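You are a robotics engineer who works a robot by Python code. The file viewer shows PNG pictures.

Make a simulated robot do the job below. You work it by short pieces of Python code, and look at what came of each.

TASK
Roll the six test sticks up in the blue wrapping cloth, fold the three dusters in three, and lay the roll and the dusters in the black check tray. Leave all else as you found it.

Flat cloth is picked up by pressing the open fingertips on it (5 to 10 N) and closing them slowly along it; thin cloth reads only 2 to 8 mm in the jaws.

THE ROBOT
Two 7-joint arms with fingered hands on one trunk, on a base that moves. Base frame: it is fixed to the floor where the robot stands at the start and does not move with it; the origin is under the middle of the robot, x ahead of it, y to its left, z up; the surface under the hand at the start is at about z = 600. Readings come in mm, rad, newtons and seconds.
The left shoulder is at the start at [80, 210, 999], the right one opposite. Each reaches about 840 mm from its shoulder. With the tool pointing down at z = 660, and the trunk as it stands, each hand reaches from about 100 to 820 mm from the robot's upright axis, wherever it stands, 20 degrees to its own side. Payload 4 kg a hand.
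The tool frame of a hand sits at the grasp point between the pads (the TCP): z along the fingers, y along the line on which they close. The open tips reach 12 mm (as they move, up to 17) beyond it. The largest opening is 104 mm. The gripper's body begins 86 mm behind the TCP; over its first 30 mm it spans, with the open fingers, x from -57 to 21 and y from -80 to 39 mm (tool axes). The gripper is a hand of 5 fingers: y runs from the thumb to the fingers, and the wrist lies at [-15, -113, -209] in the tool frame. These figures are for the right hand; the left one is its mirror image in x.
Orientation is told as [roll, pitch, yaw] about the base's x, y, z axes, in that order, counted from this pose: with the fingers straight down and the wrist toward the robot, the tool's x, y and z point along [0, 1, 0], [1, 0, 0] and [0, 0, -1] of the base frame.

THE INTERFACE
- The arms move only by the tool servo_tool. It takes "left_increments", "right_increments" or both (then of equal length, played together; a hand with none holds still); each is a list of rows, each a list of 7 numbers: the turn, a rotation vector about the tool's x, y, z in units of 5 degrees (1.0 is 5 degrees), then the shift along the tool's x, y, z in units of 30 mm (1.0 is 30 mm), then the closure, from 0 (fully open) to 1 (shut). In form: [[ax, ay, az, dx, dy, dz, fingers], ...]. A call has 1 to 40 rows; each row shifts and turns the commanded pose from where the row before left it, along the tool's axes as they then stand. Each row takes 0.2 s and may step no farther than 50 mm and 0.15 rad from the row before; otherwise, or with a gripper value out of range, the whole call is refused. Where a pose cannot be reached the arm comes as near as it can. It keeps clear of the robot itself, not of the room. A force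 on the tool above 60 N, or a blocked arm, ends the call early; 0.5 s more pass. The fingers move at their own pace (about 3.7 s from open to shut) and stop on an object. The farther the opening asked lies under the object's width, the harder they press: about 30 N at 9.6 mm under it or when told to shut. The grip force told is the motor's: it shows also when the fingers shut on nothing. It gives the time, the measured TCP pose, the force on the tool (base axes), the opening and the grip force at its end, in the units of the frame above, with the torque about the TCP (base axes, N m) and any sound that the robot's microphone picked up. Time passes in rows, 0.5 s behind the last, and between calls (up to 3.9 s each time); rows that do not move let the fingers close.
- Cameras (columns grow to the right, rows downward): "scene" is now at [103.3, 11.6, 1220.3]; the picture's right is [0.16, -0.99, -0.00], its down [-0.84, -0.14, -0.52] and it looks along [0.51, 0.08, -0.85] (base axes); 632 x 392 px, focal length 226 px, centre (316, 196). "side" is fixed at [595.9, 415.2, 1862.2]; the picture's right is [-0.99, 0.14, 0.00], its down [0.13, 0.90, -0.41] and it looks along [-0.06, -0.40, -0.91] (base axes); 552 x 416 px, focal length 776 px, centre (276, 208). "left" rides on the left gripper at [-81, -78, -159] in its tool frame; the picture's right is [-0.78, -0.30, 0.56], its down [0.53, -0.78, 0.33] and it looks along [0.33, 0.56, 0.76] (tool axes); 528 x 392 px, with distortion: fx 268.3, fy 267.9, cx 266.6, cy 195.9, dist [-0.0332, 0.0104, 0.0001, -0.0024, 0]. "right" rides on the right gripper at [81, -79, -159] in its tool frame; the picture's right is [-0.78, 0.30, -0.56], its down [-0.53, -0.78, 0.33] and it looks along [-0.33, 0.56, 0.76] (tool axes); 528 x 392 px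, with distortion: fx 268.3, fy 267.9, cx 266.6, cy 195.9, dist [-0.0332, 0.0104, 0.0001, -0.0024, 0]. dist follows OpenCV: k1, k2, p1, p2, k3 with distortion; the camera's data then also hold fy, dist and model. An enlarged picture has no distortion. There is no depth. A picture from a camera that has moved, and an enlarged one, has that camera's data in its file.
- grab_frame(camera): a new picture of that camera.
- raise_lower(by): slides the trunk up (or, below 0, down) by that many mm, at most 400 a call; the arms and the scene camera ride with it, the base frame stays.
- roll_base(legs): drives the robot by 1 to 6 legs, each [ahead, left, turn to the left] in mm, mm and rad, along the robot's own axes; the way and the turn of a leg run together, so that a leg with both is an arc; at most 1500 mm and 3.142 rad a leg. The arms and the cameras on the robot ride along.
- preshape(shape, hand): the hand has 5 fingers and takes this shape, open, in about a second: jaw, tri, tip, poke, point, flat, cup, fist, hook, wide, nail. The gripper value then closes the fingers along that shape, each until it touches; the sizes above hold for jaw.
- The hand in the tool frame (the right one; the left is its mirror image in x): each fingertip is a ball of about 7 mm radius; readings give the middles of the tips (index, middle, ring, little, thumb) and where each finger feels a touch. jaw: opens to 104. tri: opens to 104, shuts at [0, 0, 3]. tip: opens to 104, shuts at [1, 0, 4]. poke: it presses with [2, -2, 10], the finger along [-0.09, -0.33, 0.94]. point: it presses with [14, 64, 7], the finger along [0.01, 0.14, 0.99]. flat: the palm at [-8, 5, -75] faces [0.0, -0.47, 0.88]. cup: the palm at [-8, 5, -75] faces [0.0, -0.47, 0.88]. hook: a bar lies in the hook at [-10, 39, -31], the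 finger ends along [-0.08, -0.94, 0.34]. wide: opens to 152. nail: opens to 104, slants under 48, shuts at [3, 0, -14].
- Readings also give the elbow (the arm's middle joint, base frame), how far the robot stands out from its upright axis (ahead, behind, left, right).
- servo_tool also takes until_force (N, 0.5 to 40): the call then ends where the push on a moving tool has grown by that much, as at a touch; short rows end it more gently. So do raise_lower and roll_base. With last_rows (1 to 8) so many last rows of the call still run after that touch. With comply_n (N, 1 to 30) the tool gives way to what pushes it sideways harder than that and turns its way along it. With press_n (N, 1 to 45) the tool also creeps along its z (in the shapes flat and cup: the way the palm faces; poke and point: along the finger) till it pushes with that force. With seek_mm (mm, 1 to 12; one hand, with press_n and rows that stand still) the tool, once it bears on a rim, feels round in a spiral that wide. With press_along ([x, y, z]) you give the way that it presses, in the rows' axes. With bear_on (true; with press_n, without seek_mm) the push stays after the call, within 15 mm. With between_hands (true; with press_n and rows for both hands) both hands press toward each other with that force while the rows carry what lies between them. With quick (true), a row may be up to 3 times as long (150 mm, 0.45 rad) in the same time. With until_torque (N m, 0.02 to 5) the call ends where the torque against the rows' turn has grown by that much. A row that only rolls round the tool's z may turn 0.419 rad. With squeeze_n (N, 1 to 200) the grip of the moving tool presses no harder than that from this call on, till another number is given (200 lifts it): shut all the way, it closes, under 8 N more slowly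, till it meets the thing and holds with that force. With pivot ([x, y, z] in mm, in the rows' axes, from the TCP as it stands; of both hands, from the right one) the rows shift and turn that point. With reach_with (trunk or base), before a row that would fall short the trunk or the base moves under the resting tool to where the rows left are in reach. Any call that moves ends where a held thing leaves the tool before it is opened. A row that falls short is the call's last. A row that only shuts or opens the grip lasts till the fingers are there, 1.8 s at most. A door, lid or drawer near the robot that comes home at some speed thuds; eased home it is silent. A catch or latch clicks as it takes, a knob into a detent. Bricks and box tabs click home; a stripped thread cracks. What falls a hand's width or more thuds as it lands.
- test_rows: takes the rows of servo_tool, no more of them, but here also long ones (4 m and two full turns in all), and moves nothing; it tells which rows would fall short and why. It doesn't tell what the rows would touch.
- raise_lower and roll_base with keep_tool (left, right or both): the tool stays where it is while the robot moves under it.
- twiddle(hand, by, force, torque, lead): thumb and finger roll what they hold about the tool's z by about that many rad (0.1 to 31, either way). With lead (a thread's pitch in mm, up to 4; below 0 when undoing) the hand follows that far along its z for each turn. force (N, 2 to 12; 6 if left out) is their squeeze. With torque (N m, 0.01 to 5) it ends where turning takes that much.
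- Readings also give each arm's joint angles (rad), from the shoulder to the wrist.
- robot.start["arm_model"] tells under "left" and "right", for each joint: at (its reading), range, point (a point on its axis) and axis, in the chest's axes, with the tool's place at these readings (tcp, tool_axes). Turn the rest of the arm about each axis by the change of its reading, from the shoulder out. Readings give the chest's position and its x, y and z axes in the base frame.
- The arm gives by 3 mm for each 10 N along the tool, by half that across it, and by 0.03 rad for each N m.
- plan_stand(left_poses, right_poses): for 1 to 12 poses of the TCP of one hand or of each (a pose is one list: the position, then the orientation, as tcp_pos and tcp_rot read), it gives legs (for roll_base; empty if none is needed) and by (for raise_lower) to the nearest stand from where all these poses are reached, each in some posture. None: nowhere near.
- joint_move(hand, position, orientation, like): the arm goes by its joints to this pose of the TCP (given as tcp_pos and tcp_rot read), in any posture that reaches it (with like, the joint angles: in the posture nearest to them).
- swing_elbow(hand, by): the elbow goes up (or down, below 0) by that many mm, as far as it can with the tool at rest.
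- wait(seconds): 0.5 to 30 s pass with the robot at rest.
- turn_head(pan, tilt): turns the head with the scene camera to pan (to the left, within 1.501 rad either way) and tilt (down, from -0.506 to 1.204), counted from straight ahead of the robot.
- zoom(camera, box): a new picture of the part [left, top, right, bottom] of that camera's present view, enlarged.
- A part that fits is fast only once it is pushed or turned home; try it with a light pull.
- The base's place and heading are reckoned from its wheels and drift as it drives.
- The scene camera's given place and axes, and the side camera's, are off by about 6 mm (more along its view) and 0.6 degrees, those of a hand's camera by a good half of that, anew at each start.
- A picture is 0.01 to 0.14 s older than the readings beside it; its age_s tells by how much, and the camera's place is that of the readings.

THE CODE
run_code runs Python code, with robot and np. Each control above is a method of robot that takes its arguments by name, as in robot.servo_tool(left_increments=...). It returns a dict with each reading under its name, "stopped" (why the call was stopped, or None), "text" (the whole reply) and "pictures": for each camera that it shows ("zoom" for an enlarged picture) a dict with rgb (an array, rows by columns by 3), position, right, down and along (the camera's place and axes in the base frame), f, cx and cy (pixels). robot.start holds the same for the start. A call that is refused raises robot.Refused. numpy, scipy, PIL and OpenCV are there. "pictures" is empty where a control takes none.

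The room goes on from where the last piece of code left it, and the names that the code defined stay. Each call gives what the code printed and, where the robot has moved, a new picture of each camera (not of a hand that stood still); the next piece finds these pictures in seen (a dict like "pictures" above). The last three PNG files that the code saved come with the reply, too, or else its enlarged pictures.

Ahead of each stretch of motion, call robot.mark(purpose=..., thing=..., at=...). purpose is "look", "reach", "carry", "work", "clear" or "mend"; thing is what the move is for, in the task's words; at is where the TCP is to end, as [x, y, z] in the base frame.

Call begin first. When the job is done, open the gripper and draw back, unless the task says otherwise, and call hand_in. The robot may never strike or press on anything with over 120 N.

Request:
begin()

```text
The code runs in /workdir/runs/start0.
t: 0.0
left_tcp_pos: [349.3, 94.7, 724.5]
left_tcp_rot: [0.0, 0.0, 0.0]
left_contact_force: [0.0, 0.0, 0.0]
left_ft_torque: [0.0, 0.0, 0.0]
left_grip_width: 103.7
left_grip_force: 0.0
left_shape: jaw
left_fingertips: [[-5.5, 57.9, 2.8], [11.5, 58.5, 3.8], [28.1, 59.8, -0.7], [42.9, 57.0, -18.5], [-0.7, -58.4, 2.3]]
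left_joint angles: [0.672, 1.255, -1.817, 2.349, 0.531, -1.695, 1.648]
left_elbow: [292.0, 404.0, 911.0]
right_tcp_pos: [477.6, -268.1, 807.9]
right_tcp_rot: [0.0, 0.002, -0.002]
right_contact_force: [0.0, 0.0, 0.0]
right_ft_torque: [0.0, 0.0, 0.0]
right_grip_width: 103.7
right_grip_force: 0.0
right_shape: jaw
right_fingertips: [[6.3, 57.7, 3.4], [-11.3, 58.9, 4.3], [-28.0, 58.5, -0.2], [-43.0, 56.9, -19.7], [-0.3, -59.4, 1.5]]
right_joint angles: [0.197, 0.639, 0.068, 1.995, 0.129, -2.0, -0.169]
right_elbow: [240.0, -241.0, 747.0]
trunk travel left (down, up): [-374.0, 466.0]
robot x, y, heading: [-0.1, 2.2, 0.002]
stands out: [550.0, 270.0, 460.0, 330.0]
chest position: [2.3, 0.1, 999.2]
chest axes: [[1.0, 0.0, -0.0024], [0.0, 1.0, 0.0], [0.0024, 0.0, 1.0]]
head pan, tilt: [0.162, 1.021]
at 0 s; pictures: scene, right, left, side
```

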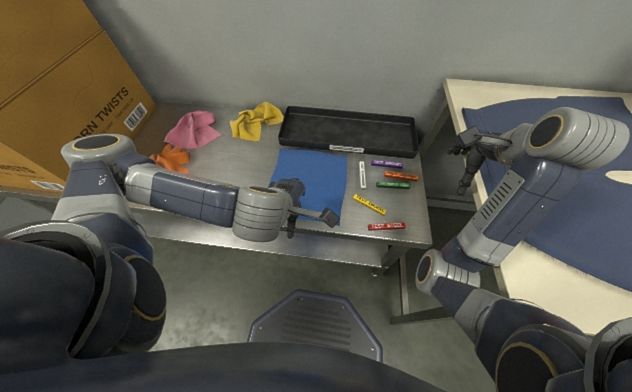

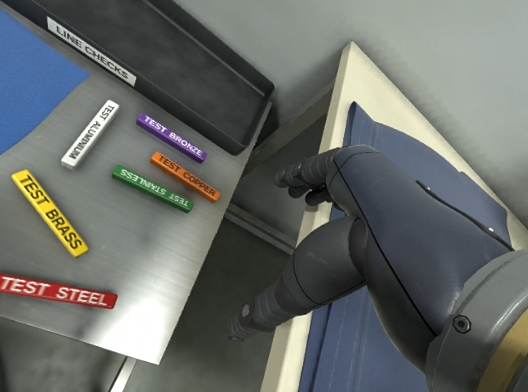

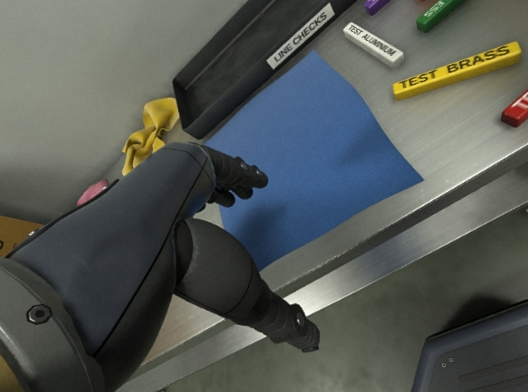

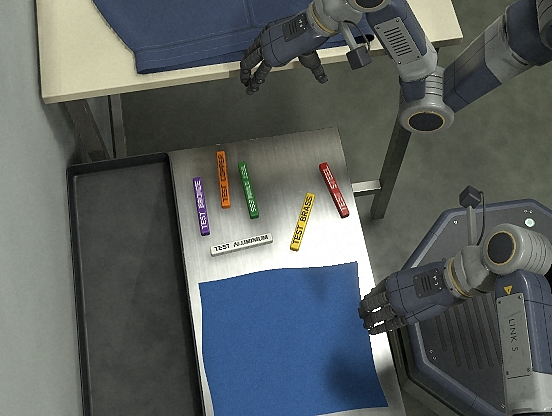

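```python
import numpy as np, cv2, json
from PIL import Image
print(robot.start.keys())
print(robot.start['text'])
for k,v in robot.start['pictures'].items():
    print(k, {a:(b if a!='rgb' else b.shape) for a,b in v.items()})
print(robot.start['arm_model'])
z=robot.zoom(camera='scene', box=[130,80,300,200])
Image.fromarray(z['pictures']['zoom']['rgb']).save('z1.png')
z1=z['pictures']['zoom']
print({a:(b if a!='rgb' else b.shape) for a,b in z1.items()})
z=robot.zoom(camera='scene', box=[260,90,450,260])
z2=z['pictures']['zoom']
Image.fromarray(z2['rgb']).save('z2.png')
```

```text
dict_keys(['stopped', 'text', 't', 'left_tcp_pos', 'left_tcp_rot', 'left_contact_force', 'left_ft_torque', 'left_grip_width', 'left_grip_force', 'left_shape', 'left_fingertips', 'left_joint angles', 'left_elbow', 'right_tcp_pos', 'right_tcp_rot', 'right_contact_force', 'right_ft_torque', 'right_grip_width', 'right_grip_force', 'right_shape', 'right_fingertips', 'right_joint angles', 'right_elbow', 'trunk travel left (down, up)', 'robot x, y, heading', 'stands out', 'chest position', 'chest axes', 'head pan, tilt', 'pictures', 'arm_model'])
t: 0.0
left_tcp_pos: [349.3, 94.7, 724.5]
left_tcp_rot: [0.0, 0.0, 0.0]
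left_contact_force: [0.0, 0.0, 0.0]
left_ft_torque: [0.0, 0.0, 0.0]
left_grip_width: 103.7
left_grip_force: 0.0
left_shape: jaw
left_fingertips: [[-5.5, 57.9, 2.8], [11.5, 58.5, 3.8], [28.1, 59.8, -0.7], [42.9, 57.0, -18.5], [-0.7, -58.4, 2.3]]
left_joint angles: [0.672, 1.255, -1.817, 2.349, 0.531, -1.695, 1.648]
left_elbow: [292.0, 404.0, 911.0]
right_tcp_pos: [477.6, -268.1, 807.9]
right_tcp_rot: [0.0, 0.002, -0.002]
right_contact_force: [0.0, 0.0, 0.0]
right_ft_torque: [0.0, 0.0, 0.0]
right_grip_width: 103.7
right_grip_force: 0.0
right_shape: jaw
right_fingertips: [[6.3, 57.7, 3.4], [-11.3, 58.9, 4.3], [-28.0, 58.5, -0.2], [-43.0, 56.9, -19.7], [-0.3, -59.4, 1.5]]
right_joint angles: [0.197, 0.639, 0.068, 1.995, 0.129, -2.0, -0.169]
right_elbow: [240.0, -241.0, 747.0]
trunk travel left (down, up): [-374.0, 466.0]
robot x, y, heading: [-0.1, 2.2, 0.002]
stands out: [550.0, 270.0, 460.0, 330.0]
chest position: [2.3, 0.1, 999.2]
chest axes: [[1.0, 0.0, -0.0024], [0.0, 1.0, 0.0], [0.0024, 0.0, 1.0]]
head pan, tilt: [0.162, 1.021]
scene {'position': array([ 103.3,   11.6, 1220.3]), 'right': array([ 1.617e-01, -9.868e-01, -3.000e-04]), 'down': array([-0.8428, -0.1379, -0.5203]), 'along': array([ 0.5134,  0.0844, -0.854 ]), 'f': 226.3, 'cx': 316.0, 'cy': 196.0, 'age_s': 0.049, 'rgb': (392, 632, 3)}
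right {'position': array([ 398.8, -187.1,  965.3]), 'right': array([ 0.2939, -0.7772,  0.5564]), 'down': array([-0.7791, -0.532 , -0.3315]), 'along': array([ 0.5537, -0.336 , -0.762 ]), 'f': 268.3, 'cx': 266.6, 'cy': 195.9, 'fy': 267.9, 'dist': array([-0.0332,  0.0104,  0.0001, -0.0024,  0.    ]), 'model': 'radial', 'age_s': 0.024, 'rgb': (392, 528, 3)}
left {'position': array([271.8,  14.4, 883.3]), 'right': array([-0.2977, -0.7761, -0.5559]), 'down': array([-0.776 ,  0.5359, -0.3327]), 'along': array([ 0.5562,  0.3323, -0.7618]), 'f': 268.3, 'cx': 266.6, 'cy': 195.9, 'fy': 267.9, 'dist': array([-0.0332,  0.0104,  0.0001, -0.0024,  0.    ]), 'model': 'radial', 'age_s': 0.045, 'rgb': (392, 528, 3)}
side {'position': array([ 595.9,  415.2, 1862.2]), 'right': array([-0.9903,  0.1389,  0.    ]), 'down': array([ 0.1269,  0.9043, -0.4076]), 'along': array([-0.0566, -0.4037, -0.9132]), 'f': 776.3, 'cx': 276.0, 'cy': 208.0, 'age_s': 0.102, 'rgb': (416, 552, 3)}
{'left': {'at': [0.6723, 1.25542, -1.81724, 2.34921, 0.52988, -1.69384, 1.64707], 'range': [[-1.8675, 1.8675], [-1.15192, 2.16421], [-2.56563, 2.56563], [0.03491, 2.56563], [-2.86234, 2.86234], [-2.00713, 2.00713], [-3.00197, 3.00197]], 'point': [[77.5, 209.9, 70.3], [77.6, 210.0, 0.3], [144.7, 263.2, -27.5], [290.1, 403.7, -87.6], [258.9, 311.6, -75.0], [231.5, 109.7, -64.3], [273.9, 109.7, -120.0]], 'axis': [[-0.0024, 0.0, 1.0], [0.6228, -0.7823, 0.0014], [-0.7445, -0.5921, 0.3084], [-0.385, 0.0035, -0.9229], [0.1345, 0.9895, -0.0524], [-0.7937, 0.0759, -0.6035], [-0.6053, 0.0003, 0.796]], 'slides': [False, False, False, False, False, False, False], 'tcp': [345.9, 94.7, -273.0], 'tool_axes': [[-0.0001, 1.0, -0.0004], [1.0, 0.0001, 0.0043], [0.0043, -0.0004, -1.0]]}, 'right': {'at': [0.1967, 0.63914, 0.06772, 1.99491, 0.12898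, -2.00102, -0.17017], 'range': [[-1.8675, 1.8675], [-1.15192, 2.16421], [-2.56563, 2.56563], [0.03491, 2.56563], [-2.86234, 2.86234], [-2.00713, 2.00713], [-3.00197, 3.00197]], 'point': [[77.5, -210.1, 70.3], [77.6, -210.0, 0.3], [130.5, -220.5, -71.8], [238.3, -240.6, -252.0], [265.5, -251.5, -158.5], [359.5, -283.2, 19.8], [401.9, -283.2, -36.0]], 'axis': [[0.0024, 0.0, -1.0], [-0.1954, -0.9807, -0.0005], [0.5869, -0.1165, -0.8012], [-0.2482, -0.9679, -0.041], [0.4609, -0.1552, 0.8738], [-0.1365, -0.9853, -0.103], [0.6048, -0.0005, -0.7964]], 'slides': [False, False, False, False, False, False, False], 'tcp': [473.8, -268.2, -189.0], 'tool_axes': [[0.0016, 1.0, 0.0006], [1.0, -0.0016, 0.0037], [0.0037, 0.0006, -1.0]]}}
{'position': array([ 103.3,   11.6, 1220.3]), 'right': array([ 1.617e-01, -9.868e-01, -3.000e-04]), 'down': array([-0.8428, -0.1379, -0.5203]), 'along': array([ 0.5134,  0.0844, -0.854 ]), 'f': 739.3, 'cx': 645.9, 'cy': 378.9, 'age_s': 0.049, 'rgb': (392, 632, 3)}
at 0 s; pictures: z1.png, z2.png
```

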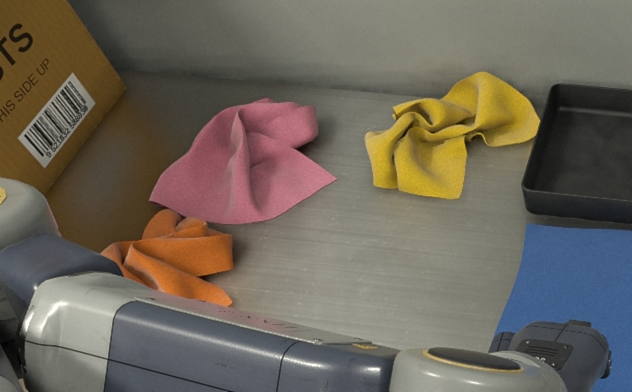

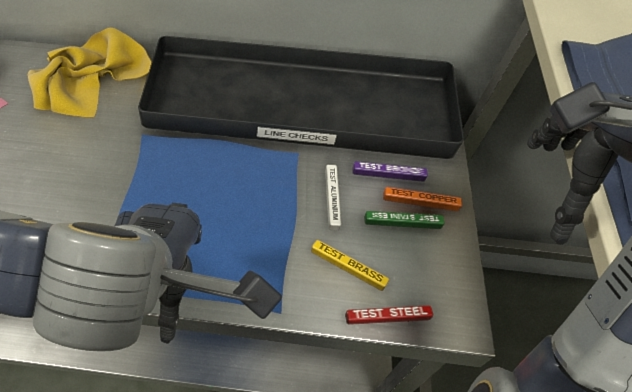

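```python
def ray(p,u,v):
    if 'dist' in p and p.get('dist') is not None:
        K=np.array([[p['f'],0,p['cx']],[0,p.get('fy',p['f']),p['cy']],[0,0,1]])
        x,y=cv2.undistortPoints(np.array([[[u,v]]],float),K,np.array(p['dist']))[0,0]
    else:
        x=(u-p['cx'])/p['f']; y=(v-p['cy'])/p.get('fy',p['f'])
    d=np.array(p['along'])+x*np.array(p['right'])+y*np.array(p['down'])
    return np.array(p['position'],float), d/np.linalg.norm(d)
def hit(p,u,v,z=600):
    o,d=ray(p,u,v); return o+d*(z-o[2])/d[2]
def proj(p,P):
    P=np.asarray(P,float)-np.array(p['position'])
    x=P@np.array(p['right']); y=P@np.array(p['down']); w=P@np.array(p['along'])
    w=np.where(w<1e-3,1e-3,w)
    x=x/w;y=y/w
    if p.get('dist') is not None:
        k1,k2,p1,p2,k3=p['dist']; r2=x*x+y*y
        r2c=np.minimum(r2,3)
        f=1+k1*r2c+k2*r2c**2+k3*r2c**3
        x,y=x*f+2*p1*x*y+p2*(r2+2*x*x), y*f+p1*(r2+2*y*y)+2*p2*x*y
    return np.stack([p['cx']+p['f']*x,p['cy']+p.get('fy',p['f'])*y],-1)
def tri(obs):
    A=np.zeros((3,3));b=np.zeros(3)
    rs=[ray(p,u,v) for p,u,v in obs]
    for o,d in rs:
        M=np.eye(3)-np.outer(d,d);A+=M;b+=M@o
    X=np.linalg.solve(A,b)
    return X,[float(np.linalg.norm(np.cross(X-o,d))) for o,d in rs]
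def ortho(p,xr,yr,z=600,s=1.5,grid=50,name=None):
    # top-down: up = +x, left = +y
    W=int((yr[1]-yr[0])*s);H=int((xr[1]-xr[0])*s)
    yy=yr[1]-(np.arange(W)+.5)/s; xx=xr[1]-(np.arange(H)+.5)/s
    X,Y=np.meshgrid(xx,yy,indexing='ij')
    uv=proj(p,np.stack([X,Y,np.full_like(X,z)],-1)).astype(np.float32)
    im=cv2.remap(np.ascontiguousarray(p['rgb']),uv[...,0]-.5,uv[...,1]-.5,cv2.INTER_CUBIC)
    raw=im.copy()
    if grid:
        ov=im.copy()
        for x in range(int(np.ceil(xr[0]/grid))*grid,int(xr[1])+1,grid):
            r=int((xr[1]-x)*s); cv2.line(ov,(0,r),(W,r),(255,255,255),1)
        for y in range(int(np.ceil(yr[0]/grid))*grid,int(yr[1])+1,grid):
            c=int((yr[1]-y)*s); cv2.line(ov,(c,0),(c,H),(255,255,255),1)
        im=cv2.addWeighted(ov,.25,im,.75,0)
        for x in range(int(np.ceil(xr[0]/grid))*grid,int(xr[1])+1,grid):
            r=int((xr[1]-x)*s); cv2.putText(im,str(x),(2,r-2),0,.4,(0,255,255),1,cv2.LINE_AA)
        for y in range(int(np.ceil(yr[0]/grid))*grid,int(yr[1])+1,grid):
            c=int((yr[1]-y)*s); cv2.putText(im,str(y),(c+2,12),0,.4,(0,255,255),1,cv2.LINE_AA)
    if name: Image.fromarray(im).save(name)
    return im if grid else raw
def zoomp(cam,box):
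    return robot.zoom(camera=cam,box=[int(b) for b in box])['pictures']['zoom']
S=robot.start['pictures']
ortho(S['side'],(300,900),(-300,250),s=1.6,name='o1.png')
ortho(z2,(300,900),(-300,250),s=1.6,name='o2.png')
ortho(S['scene'],(250,950),(-350,900),s=1.0,name='o3.png')
```

```text
at 0 s; pictures: o1.png, o2.png, o3.png
```

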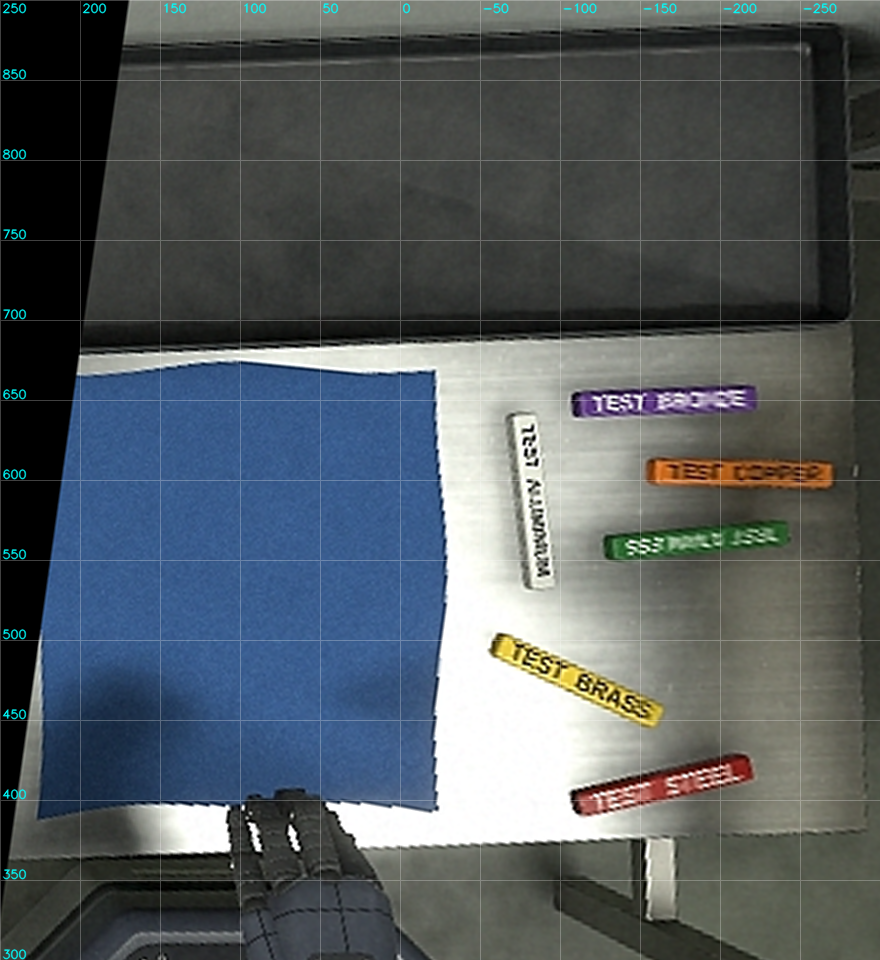

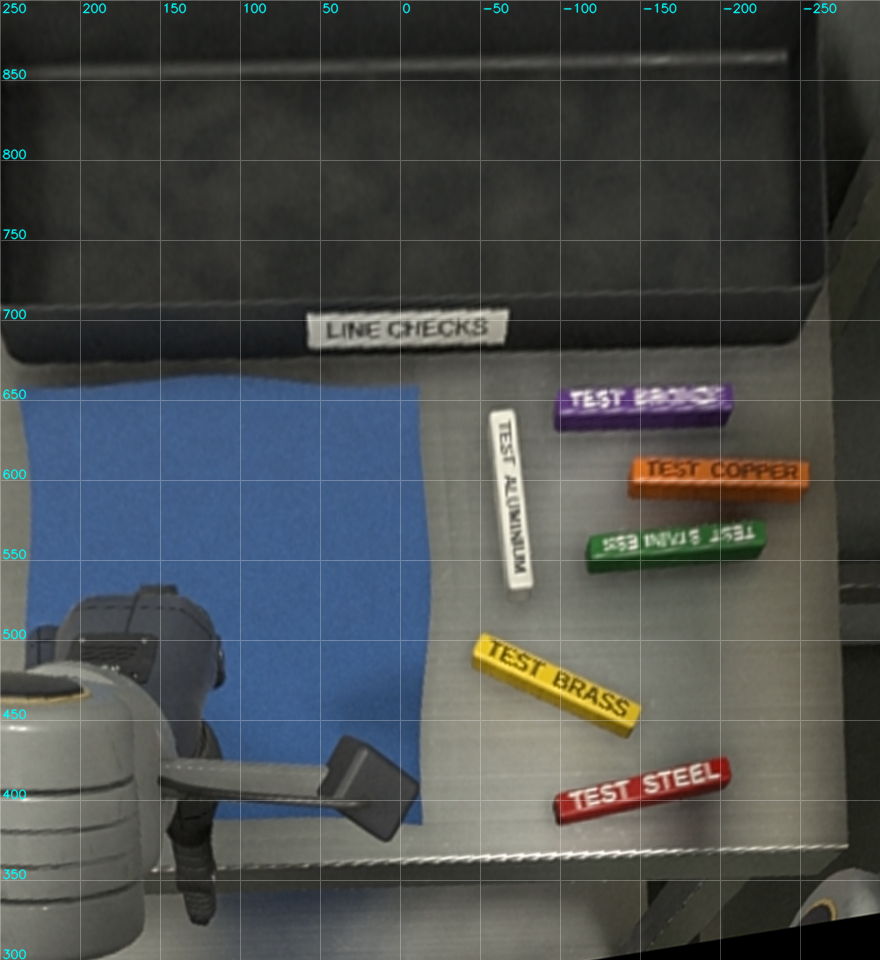

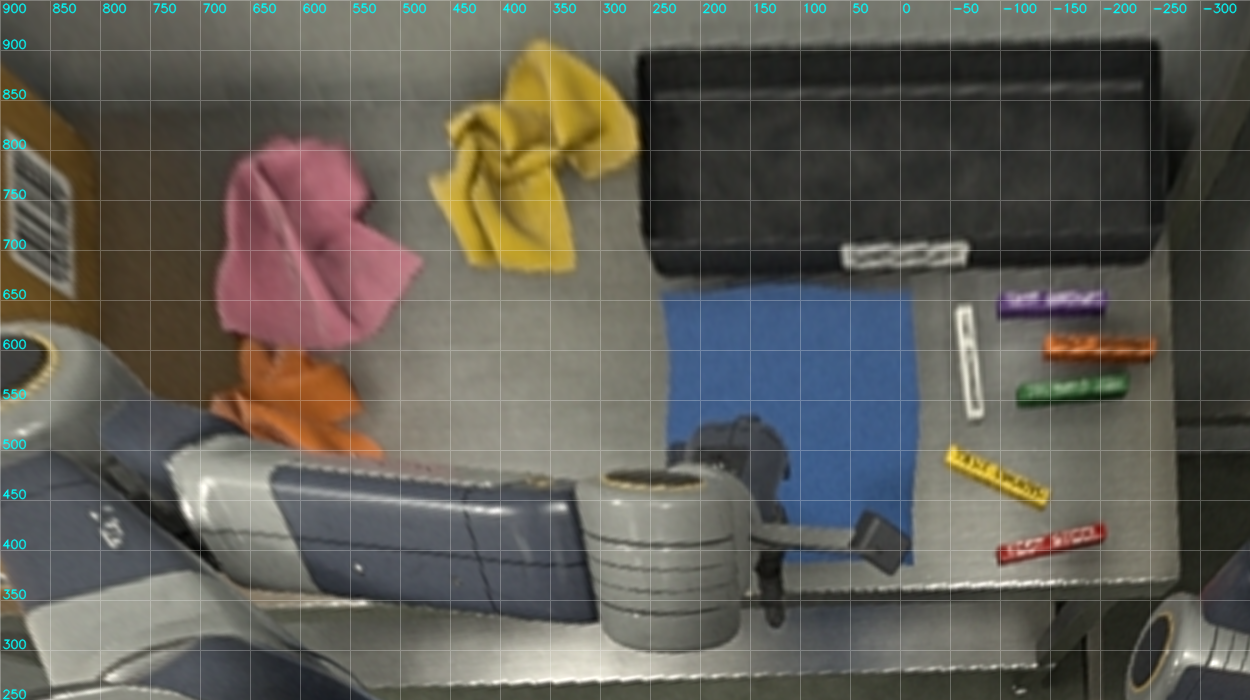

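```python
zr=zoomp('right',[0,60,280,380]); zl=zoomp('left',[190,0,528,290])
ortho(zr,(350,750),(-300,100),z=600,s=2.2,name='o1.png')
ortho(zl,(350,750),(-200,280),z=600,s=2.2,name='o2.png')
zs=zoomp('side',[170,135,370,290])
Image.fromarray(zs['rgb']).resize((1104,832),Image.LANCZOS).save('o3.png')
print(zs['rgb'].shape, zr['rgb'].shape)
```

```text
(416, 552, 3) (393, 528, 3)
at 0 s; pictures: o1.png, o2.png, o3.png
```

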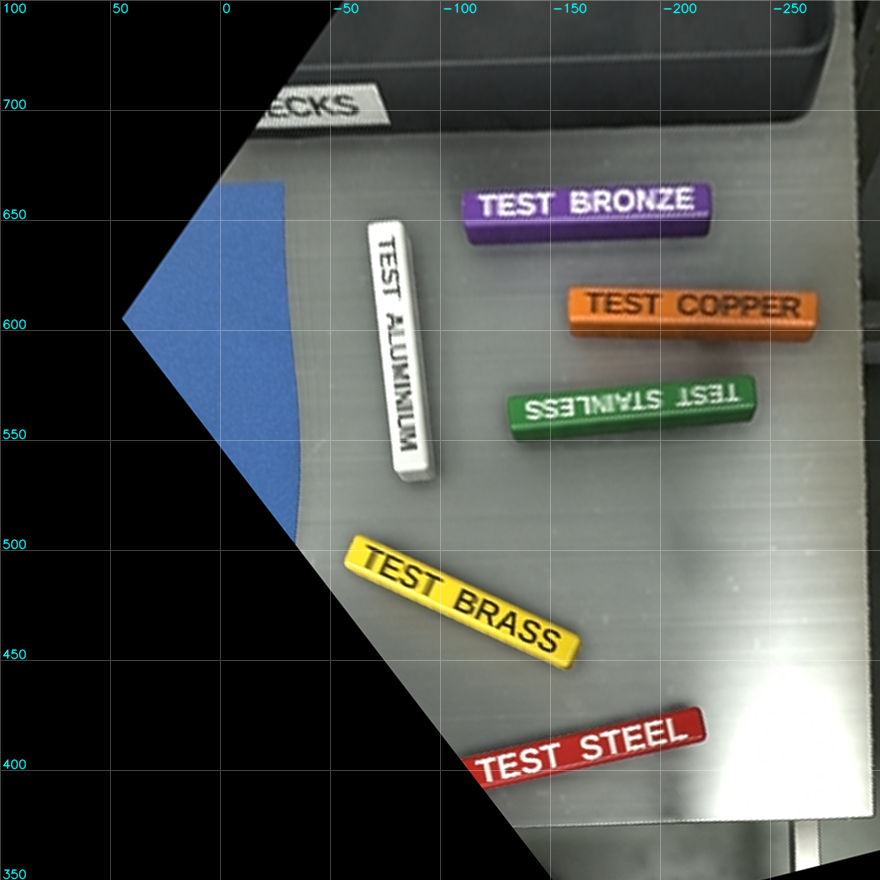

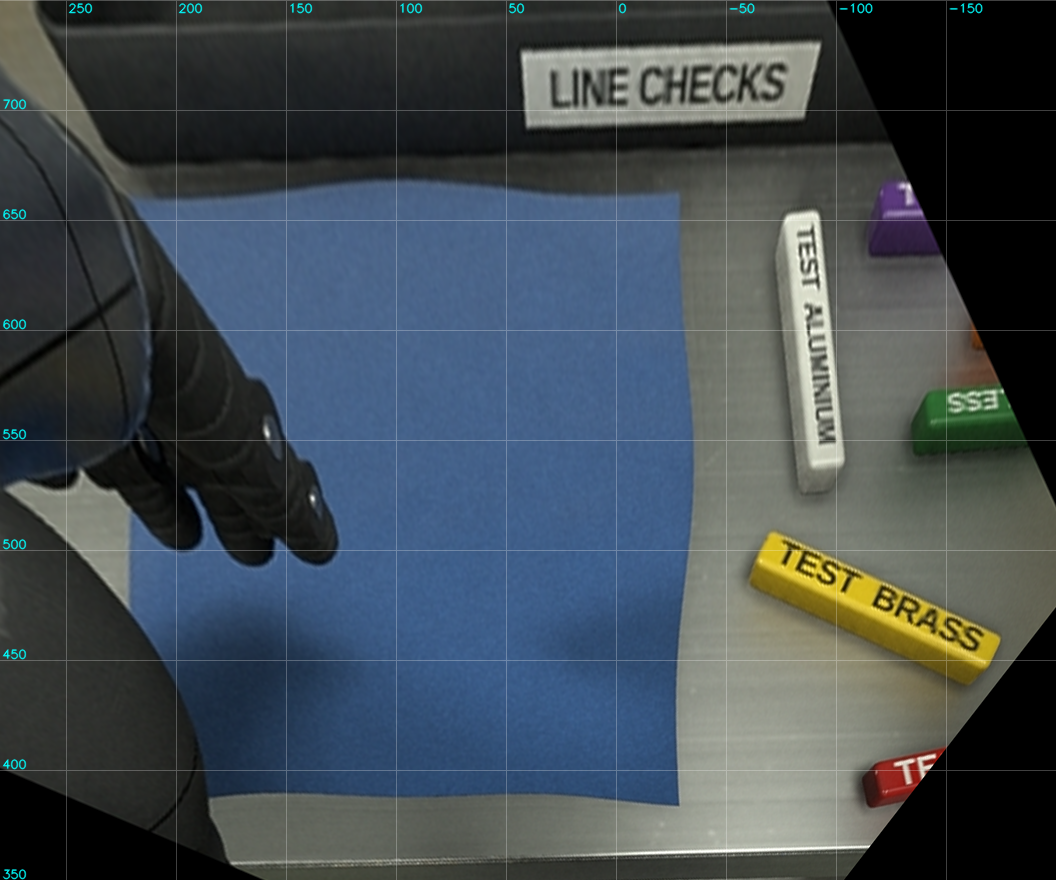

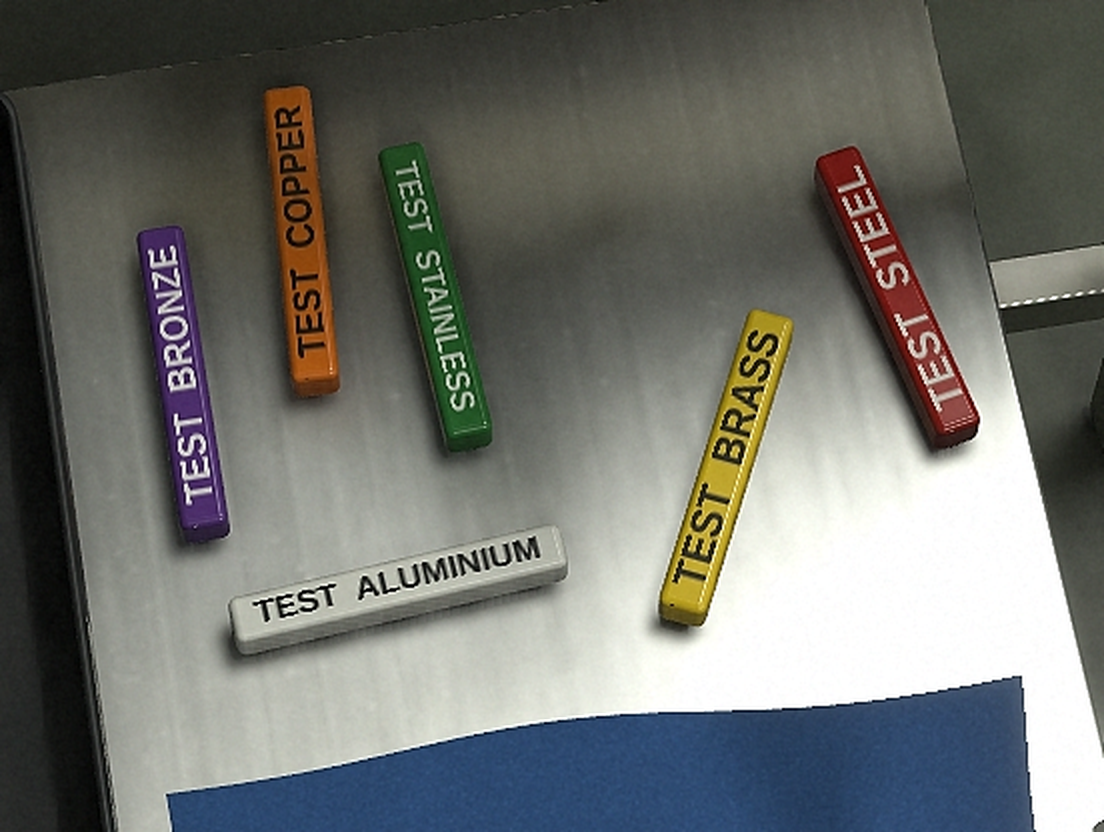

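```python
from scipy.spatial.transform import Rotation as Rot, Slerp
from scipy.optimize import least_squares
CAL={c:np.zeros(6) for c in ['scene','side','left','right']}
def corr(p,cam,c=None):
    c=CAL[cam] if c is None else c
    A=np.stack([p['right'],p['down'],p['along']],1)
    U,_,Vt=np.linalg.svd(A);A=U@Vt
    q=dict(p); q['position']=np.array(p['position'])+A@c[:3]
    B=A@Rot.from_rotvec(c[3:]).as_matrix()
    q['right'],q['down'],q['along']=B[:,0],B[:,1],B[:,2]
    return q
def zoom_at(cam,P,rad,base=None):
    base=base or robot.grab_frame(camera=cam)['pictures'][cam]
    P=np.array(P,float)
    pts=np.array([P+[a*rad,b*rad,0] for a in(-1,1) for b in (-1,1)])
    uv=proj(corr(base,cam),pts); H,W=base['rgb'].shape[:2]
    lo=np.maximum(uv.min(0),0);hi=np.minimum(uv.max(0),[W,H])
    if (hi-lo).min()<8: return None
    return zoomp(cam,[lo[0],lo[1],hi[0],hi[1]])
st0={'bronze':(650,-165,1.5),'copper':(605,-212,-1),'stainless':(562,-185,4.5),'brass':(475,-109,-24),'steel':(408,-163,12),'alu':(588,-81,-84)}
OBS=[]
tiles=[]
s=4
for n,(x,y,a) in st0.items():
    ims={}
    row=[]
    for cam in ['side','right','left','scene']:
        zp=zoom_at(cam,[x,y,615],75,S[cam])
        if zp is None: row.append(np.zeros((300,300,3),np.uint8));continue
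        im=ortho(zp,(x-75,x+75),(y-75,y+75),z=615,s=s,grid=0); ims[cam]=(zp,im)
        row.append(cv2.resize(im,(300,300),interpolation=cv2.INTER_AREA))
    tiles.append(np.hstack(row))
    st0[n]=(x,y,a,ims)
Image.fromarray(np.vstack(tiles[:3])).save('o1.png');Image.fromarray(np.vstack(tiles[3:])).save('o2.png')
```

```text
at 0 s; pictures: o1.png, o2.png
```

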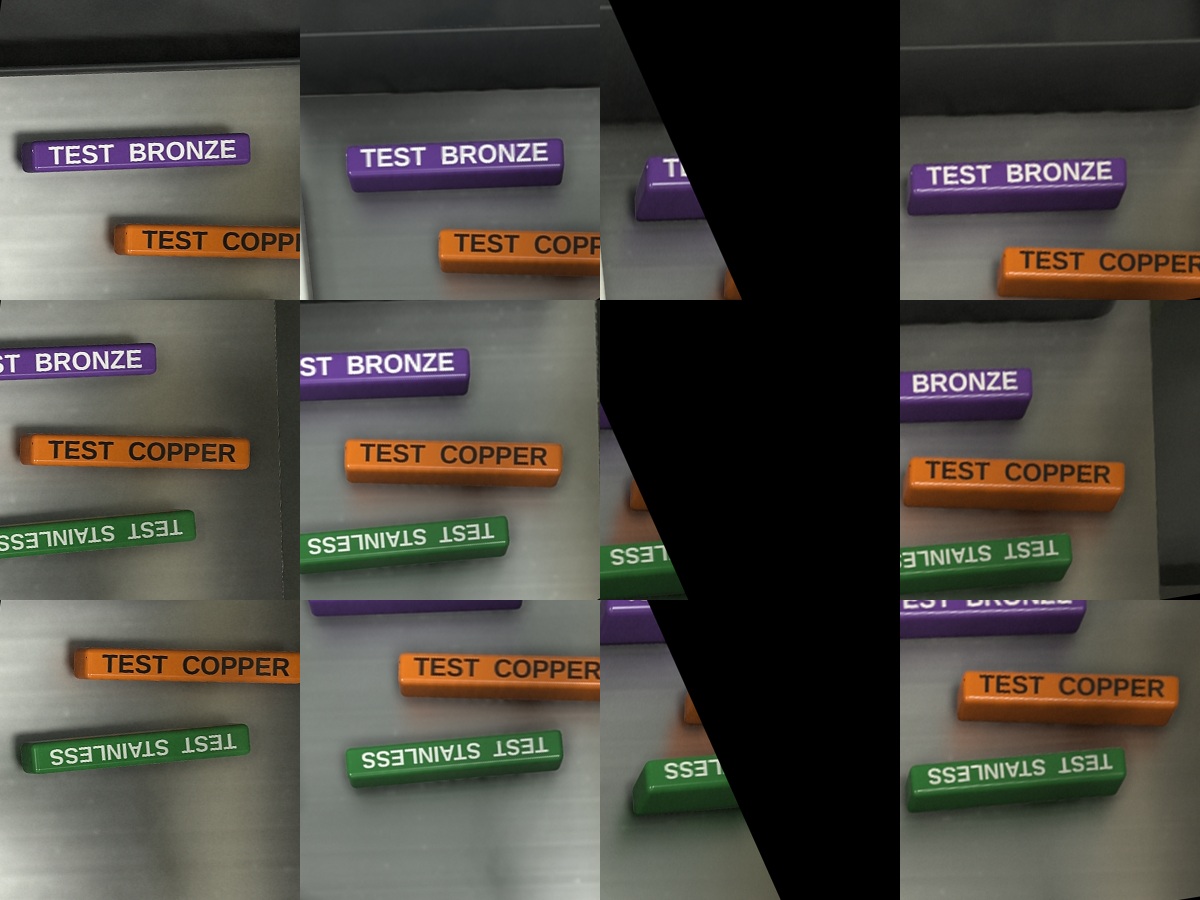

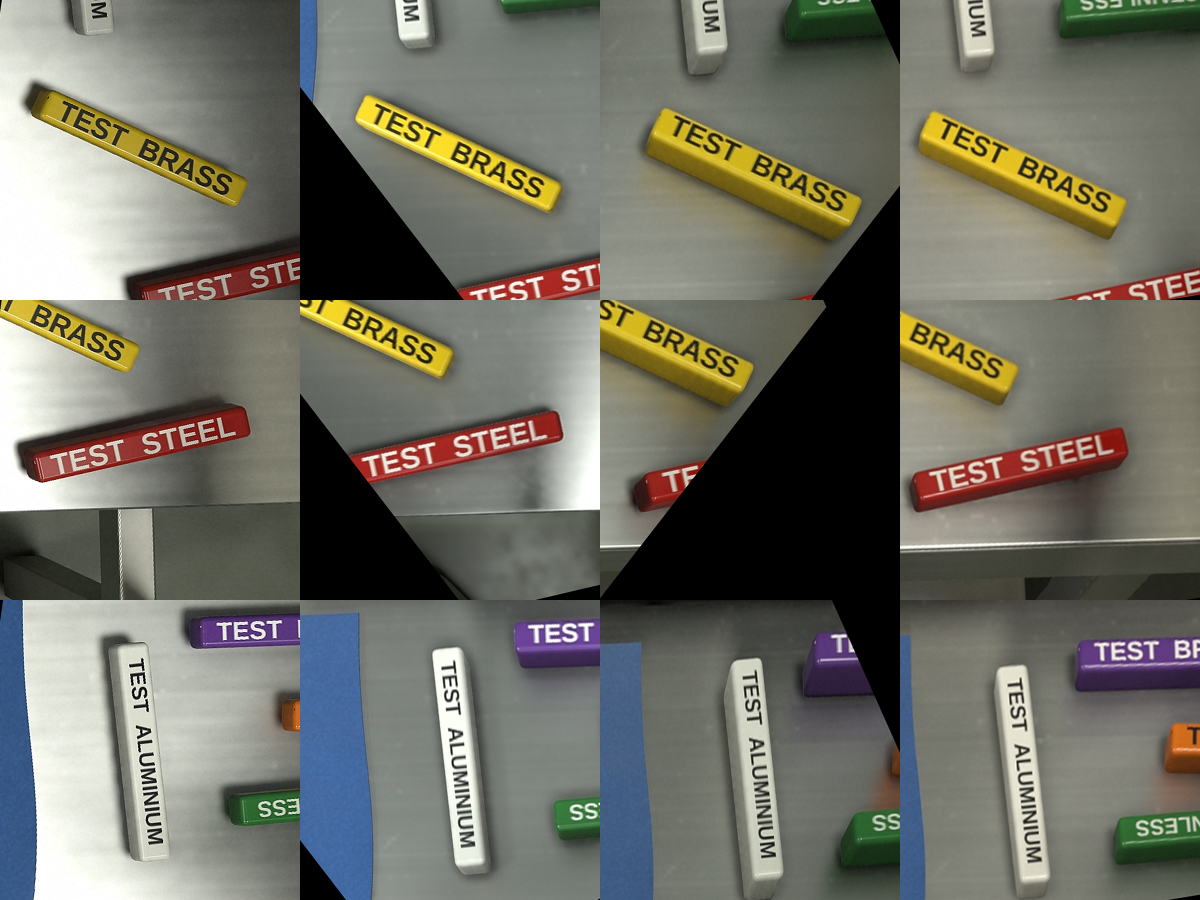

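```python
def strip(p): return {k:v for k,v in p.items() if k!='rgb'}
ref={'bronze':(649.5,-158,1.8),'copper':(604,-207,-1),'stainless':(562.5,-180.5,4.5),'brass':(476,-107,-24.5),'steel':(411,-159,12),'alu':(588,-74,-84)}
OBS=[]
def px2w(r,c,x0,y0,s,z): return np.array([x0+75-r/s,y0+75-c/s,z])
for n,(x,y,a,ims) in st0.items():
    rx,ry,ra=ref[n]; d=np.array([np.sin(np.radians(ra)),-np.cos(np.radians(ra))])
    for k,off in enumerate([-28,28]):
        c=np.array([rx,ry])+d*off
        r0=int(round((x+75-c[0])*s));c0=int(round((y+75-c[1])*s))
        g=cv2.cvtColor(ims['side'][1],cv2.COLOR_RGB2GRAY).astype(np.float32)
        h=70
        T=g[r0-h:r0+h,c0-h:c0+h]
        rr,cc=np.mgrid[-h:h,-h:h]; wx=-rr/s;wy=-cc/s
        M=((abs(wx*d[0]+wy*d[1])<15)&(abs(-wx*d[1]+wy*d[0])<5.5)).astype(np.float32)
        for cam,(zp,im) in ims.items():
            G=cv2.cvtColor(im,cv2.COLOR_RGB2GRAY).astype(np.float32)
            R=np.nan_to_num(cv2.matchTemplate(G,T,cv2.TM_CCOEFF_NORMED,mask=M),nan=0,posinf=0,neginf=0)
            R[R>1.01]=0
            W=np.zeros_like(R);W[max(0,r0-h-70):r0-h+70,max(0,c0-h-70):c0-h+70]=1
            R*=W
            i,j=np.unravel_index(R.argmax(),R.shape)
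            P=px2w(i+h,j+h,x,y,s,615)
            if R.max()>.85:
                OBS.append((cam,strip(zp),proj(zp,P),f'{n}{k}'))
                print(n,k,cam,round(float(R.max()),2),P[:2])
def bluemask(im):
    im=im.astype(int); return (im[...,2]-im[...,0]>30)&(im[...,2]>60)&(im[...,1]-im[...,0]>15)
for n,(x,y,dx,dy) in {'cFR':(665,-25,1,-1),'cNR':(388,-25,-1,-1),'cNL':(386,226,-1,1),'cFL':(662,228,1,1)}.items():
    for cam in ['side','right','left','scene']:
        if (n,cam) not in [('cFR','side'),('cFR','right'),('cFR','left'),('cFR','scene'),('cNR','side'),('cNR','left'),('cNR','scene'),('cNL','side')]: continue
        zp=zoom_at(cam,[x,y,600],40,S[cam])
        im=ortho(zp,(x-30,x+30),(y-30,y+30),z=601,s=4,grid=0)
        m=cv2.morphologyEx(bluemask(im).astype(np.uint8),cv2.MORPH_OPEN,np.ones((3,3)))
        rr,cc=np.nonzero(m); X=x+30-(rr+.5)/4;Y=y+30-(cc+.5)/4
        i=np.argmax(X*dx+Y*dy); P=np.array([X[i]+dx*.2,Y[i]+dy*.2,601]); print(n,cam,P)
        OBS.append((cam,strip(zp),proj(zp,P),n))
def BA():
    ids=sorted({o[3] for o in OBS}); cams=list(CAL)
    X0={i:np.mean([hit(o[1],*o[2],z=601 if i[0]=='c' and i[1].isupper() else 615) for o in OBS if o[3]==i],0) for i in ids}
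    def f(v):
        r=[]
        for k,c in enumerate(cams):
            sp,sr=((5,.008) if c in('scene','side') else (2.5,.0045))
            r+=list(v[6*k:6*k+3]/np.array([sp,sp,sp*1.5]))+list(v[6*k+3:6*k+6]/sr)
        zt,hs=v[24:26]; r+=[(zt-600)/ZSIG,(hs-15.5)/1]
        P={i:v[26+3*k:29+3*k] for k,i in enumerate(ids)}
        for i in ids:
            if i[0]=='c' and i[1].isupper(): r.append((P[i][2]-zt-1.5)/.5)
            elif i[0]!='_': r.append((P[i][2]-zt-hs)/.2)
        for cam,p,uv,i in OBS:
            k=cams.index(cam); q=corr(p,cam,v[6*k:6*k+6]); o,d=ray(q,*uv)
            r+=list(np.cross(P[i]-o,d)/.5)
        return np.array(r)
    v0=np.concatenate([np.concatenate([CAL[c] for c in cams]),[600,15.5]]+[X0[i] for i in ids])
    sol=least_squares(f,v0,x_scale='jac'); v=sol.x
    for k,c in enumerate(cams): CAL[c]=v[6*k:6*k+6].copy(); print(c,np.round(CAL[c][:3],1),np.round(np.degrees(CAL[c][3:]),2))
    print('table',v[24:26],'cost',sol.cost)
    return {i:v[26+3*k:29+3*k] for k,i in enumerate(ids)}
ZSIG=3
PTS=BA()
for i in PTS: print(i,np.round(PTS[i],1))
```

```text
bronze 0 side 1.0 [ 648.5 -130. ]
bronze 0 right 0.93 [ 647.25 -136.  ]
bronze 0 scene 0.92 [ 638.25 -118.75]
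bronze 1 side 1.0 [ 650.5 -186. ]
bronze 1 right 0.94 [ 649. -192.]
bronze 1 scene 0.92 [ 640.   -174.25]
copper 0 side 1.0 [ 604.5 -179. ]
copper 0 right 0.94 [ 603. -185.]
copper 0 scene 0.91 [ 594.25 -167.5 ]
copper 1 side 1.0 [ 603.5 -235. ]
copper 1 right 0.93 [ 601.75 -240.75]
copper 1 scene 0.9 [ 593.   -222.75]
stainless 0 side 1.0 [ 560.25 -152.5 ]
stainless 0 right 0.94 [ 558.75 -158.25]
stainless 0 scene 0.9 [ 550.5  -141.25]
stainless 1 side 1.0 [ 564.75 -208.5 ]
stainless 1 right 0.94 [ 563.   -214.25]
stainless 1 scene 0.9 [ 554.75 -196.75]
brass 0 side 1.0 [487.5 -81.5]
brass 0 right 0.92 [486.   -87.75]
brass 0 left 0.9 [480.  -87.5]
brass 0 scene 0.91 [478.75 -71.25]
brass 1 side 1.0 [ 464.5 -132.5]
brass 1 right 0.95 [ 463.  -138.5]
brass 1 left 0.92 [ 456.5  -139.25]
brass 1 scene 0.92 [ 455.75 -122.  ]
steel 0 side 1.0 [ 405.25 -131.5 ]
steel 0 right 0.93 [ 404.  -137.5]
steel 0 scene 0.91 [ 396.75 -121.  ]
steel 1 side 1.0 [ 416.75 -186.5 ]
steel 1 right 0.92 [ 415.25 -192.25]
steel 1 scene 0.89 [ 408.  -175.5]
alu 0 side 1.0 [615.75 -71.  ]
alu 0 left 0.95 [609.5  -77.75]
alu 0 scene 0.94 [606.   -60.25]
alu 1 side 1.0 [560.25 -77.  ]
alu 1 left 0.93 [553.5  -83.25]
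alu 1 scene 0.95 [551.  -66.5]
cFR side [668.825 -22.075 601.   ]
cFR right [667.075 -29.325 601.   ]
cFR left [661.075 -28.575 601.   ]
cFR scene [657.825 -12.075 601.   ]
cNR side [392.925 -22.575 601.   ]
cNR left [383.425 -28.575 601.   ]
cNR scene [383.925 -14.075 601.   ]
cNL side [387.675 226.575 601.   ]
scene [ 5.8 -1.3 -4.3] [-0.03  0.56 -0.04]
side [ 0.4 -1.7 -0. ] [0.1  0.21 0.02]
left [-0.9 -1.1  3.6] [-0.05 -0.11 -0.06]
right [-1.4  0.9 -4.1] [-0.15 -0.17 -0.06]
table [598.92294331  16.50700587] cost 6.030760983696204
alu0 [610.1 -74.5 615.4]
alu1 [554.6 -80.3 615.4]
brass0 [481.7 -84.8 615.4]
brass1 [ 458.5 -136.   615.4]
bronze0 [ 642.8 -133.5  615.4]
bronze1 [ 644.7 -189.6  615.4]
cFR [663.3 -26.1 600.3]
cNL [382.1 223.5 600.4]
cNR [386.6 -26.6 600.2]
copper0 [ 598.6 -182.6  615.4]
copper1 [ 597.5 -238.6  615.4]
stainless0 [ 554.4 -155.9  615.4]
stainless1 [ 558.7 -212.   615.4]
steel0 [ 399.2 -134.9  615.4]
steel1 [ 410.5 -190.   615.4]
at 0 s; pictures: 036_zoom.png, 037_zoom.png, 038_zoom.png
```

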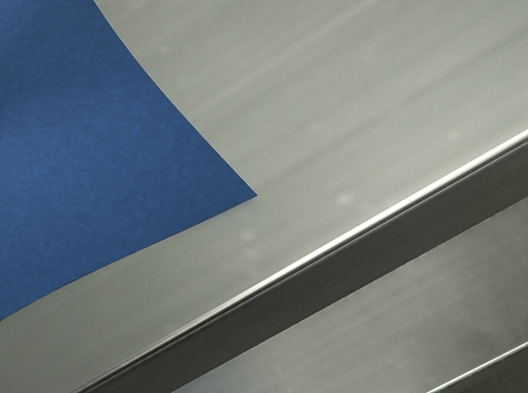

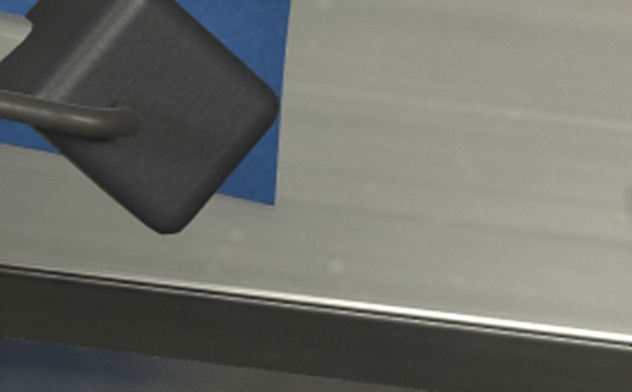

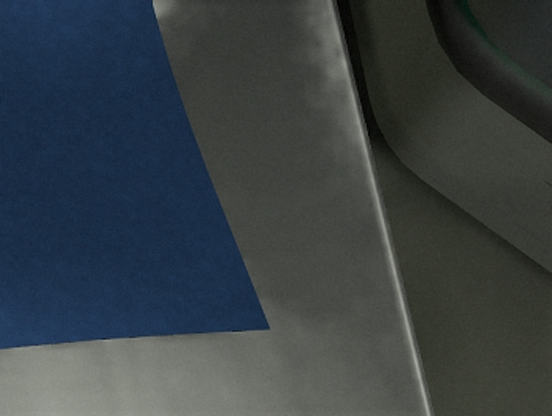

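```python
from scipy.interpolate import PchipInterpolator, CubicHermiteSpline
R0=np.array([[0,1,0],[1,0,0],[0,0,-1.]])
def Rm(rpy): return Rot.from_euler('xyz',rpy).as_matrix()@R0
ST=dict(robot.start)
GRIP={'left':0.,'right':0.}
OPEN={'left':104.,'right':104.}
def cl(w,h): return float(np.clip(1-w/OPEN[h],0,1))
def upd(r):
    global ST
    ST={**ST,**r}; return r
def pose(h): return np.array(ST[h+'_tcp_pos'],float), np.degrees(np.array(ST[h+'_tcp_rot'],float))
def sample(h,wps,n=None,start=None):
    # wps: (t, xyz, rpy_deg or None, opening or None); opening holds from the previous waypoint on
    p,e=start or pose(h)
    T=[0];Y=[np.r_[p,e]];G=[];g=GRIP[h]
    for w in wps:
        t,x=w[0],w[1]; ee=w[2] if len(w)>2 and w[2] is not None else Y[-1][3:]
        if x is None: x=Y[-1][:3]
        if len(w)>3 and w[3] is not None: g=cl(w[3],h)
        T.append(t);Y.append(np.r_[x,ee]);G.append(g)
    T=np.array(T,float);Y=np.array(Y,float)
    D=PchipInterpolator(T,Y).derivative()(T);D[0]=0;D[-1]=0
    sp=CubicHermiteSpline(T,Y,D)
    n=n or int(round(T[-1]/.2))
    ts=np.minimum(np.arange(1,n+1)*.2,T[-1])
    return [(sp(t)[:3],sp(t)[3:],G[min(len(G)-1,np.searchsorted(T[1:],t-1e-6))]) for t in ts],(p,e)
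def torows(seq,start):
    p,R=start[0],Rm(np.radians(start[1]));rows=[]
    for x,e,g in seq:
        R2=Rm(np.radians(e))
        rows.append([float(a) for a in np.r_[np.degrees(Rot.from_matrix(R.T@R2).as_rotvec())/5,R.T@(x-p)/30,g]])
        p,R=x,R2
    return rows
def build(left=None,right=None,starts={}):
    n=int(round(max([w[-1][0] for w in (left,right) if w])/.2)); kw={}
    for h,w in (('left',left),('right',right)):
        if w: kw[h+'_increments']=torows(*sample(h,w,n,starts.get(h)))
    for k,v in kw.items():
        a=np.array(v); assert np.linalg.norm(a[:,:3],axis=1).max()*5<8.55 and np.linalg.norm(a[:,3:6],axis=1).max()*30<49.9,(k,np.linalg.norm(a[:,:3],axis=1).max()*5,np.linalg.norm(a[:,3:6],axis=1).max()*30)
    return kw
def show(r,hs=('left','right'),tips=False):
    print('t',r['t'],'stopped',r['stopped'],*[f'{k}: {r[k]}' for k in r if k not in ST0K and k!='pictures'])
    for h in hs:
        print(' ',h,r[h+'_tcp_pos'],np.round(np.degrees(r[h+'_tcp_rot']),1),'F',r[h+'_contact_force'],'w',r[h+'_grip_width'],'gf',r[h+'_grip_force'])
        if tips: print('   tips',r[h+'_fingertips'],'j',r[h+'_joint angles'],'elb',r[h+'_elbow'])
ST0K=set(robot.start)
def go(left=None,right=None,tips=False,quiet=False,**o):
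    kw=build(left,right); r=upd(robot.servo_tool(**kw,**o))
    for h in ('left','right'):
        if h+'_increments' in kw: GRIP[h]=kw[h+'_increments'][-1][6]
    if not quiet or r['stopped']: show(r,[h for h in ('left','right') if h+'_increments' in kw],tips)
    return r
def test(left=None,right=None,starts={}):
    r=robot.test_rows(**build(left,right,starts)); print(r['text']); return r
def top(cam,xr,yr,z=600,s=2,name='o1.png',grid=50,zoom=True):
    base=robot.grab_frame(camera=cam)['pictures'][cam]
    p=base
    if zoom:
        pts=np.array([[x,y,z] for x in xr for y in yr],float)
        uv=proj(corr(base,cam),pts); H,W=base['rgb'].shape[:2]
        lo=np.clip(uv.min(0),0,[W-10,H-10]);hi=np.clip(uv.max(0),10,[W,H])
        if (hi-lo)[0]<W*.9 and (hi-lo)[1]<H*.9: p=zoomp(cam,[lo[0],lo[1],hi[0],hi[1]])
    q=corr(p,cam); ortho(q,xr,yr,z,s,grid,name); return q
top('side',(360,720),(-300,-20),z=615.4,s=2.8,name='o1.png',grid=20)
top('side',(660,900),(-300,200),z=635,s=2,name='o2.png')
top('scene',(660,900),(-300,280),z=635,s=2,name='o3.png')
test(left=[(2.4,[400,370,770])],right=[(2.6,[470,-110,670],[0,0,-24.4],36)])
```

```text
every row is in reach
left fingertips at the last pose, as now bent (base frame): [[457.0, 364.0, 767.0], [458.0, 381.0, 766.0], [459.0, 398.0, 770.0], [456.0, 413.0, 789.0], [340.0, 370.0, 768.0]]
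right fingertips at the last pose, as now bent (base frame): [[525.0, -128.0, 668.0], [519.0, -144.0, 667.0], [512.0, -160.0, 671.0], [503.0, -173.0, 690.0], [416.0, -86.0, 668.0]]
at 0 s; pictures: scene, side, o1.png, o2.png, o3.png
```

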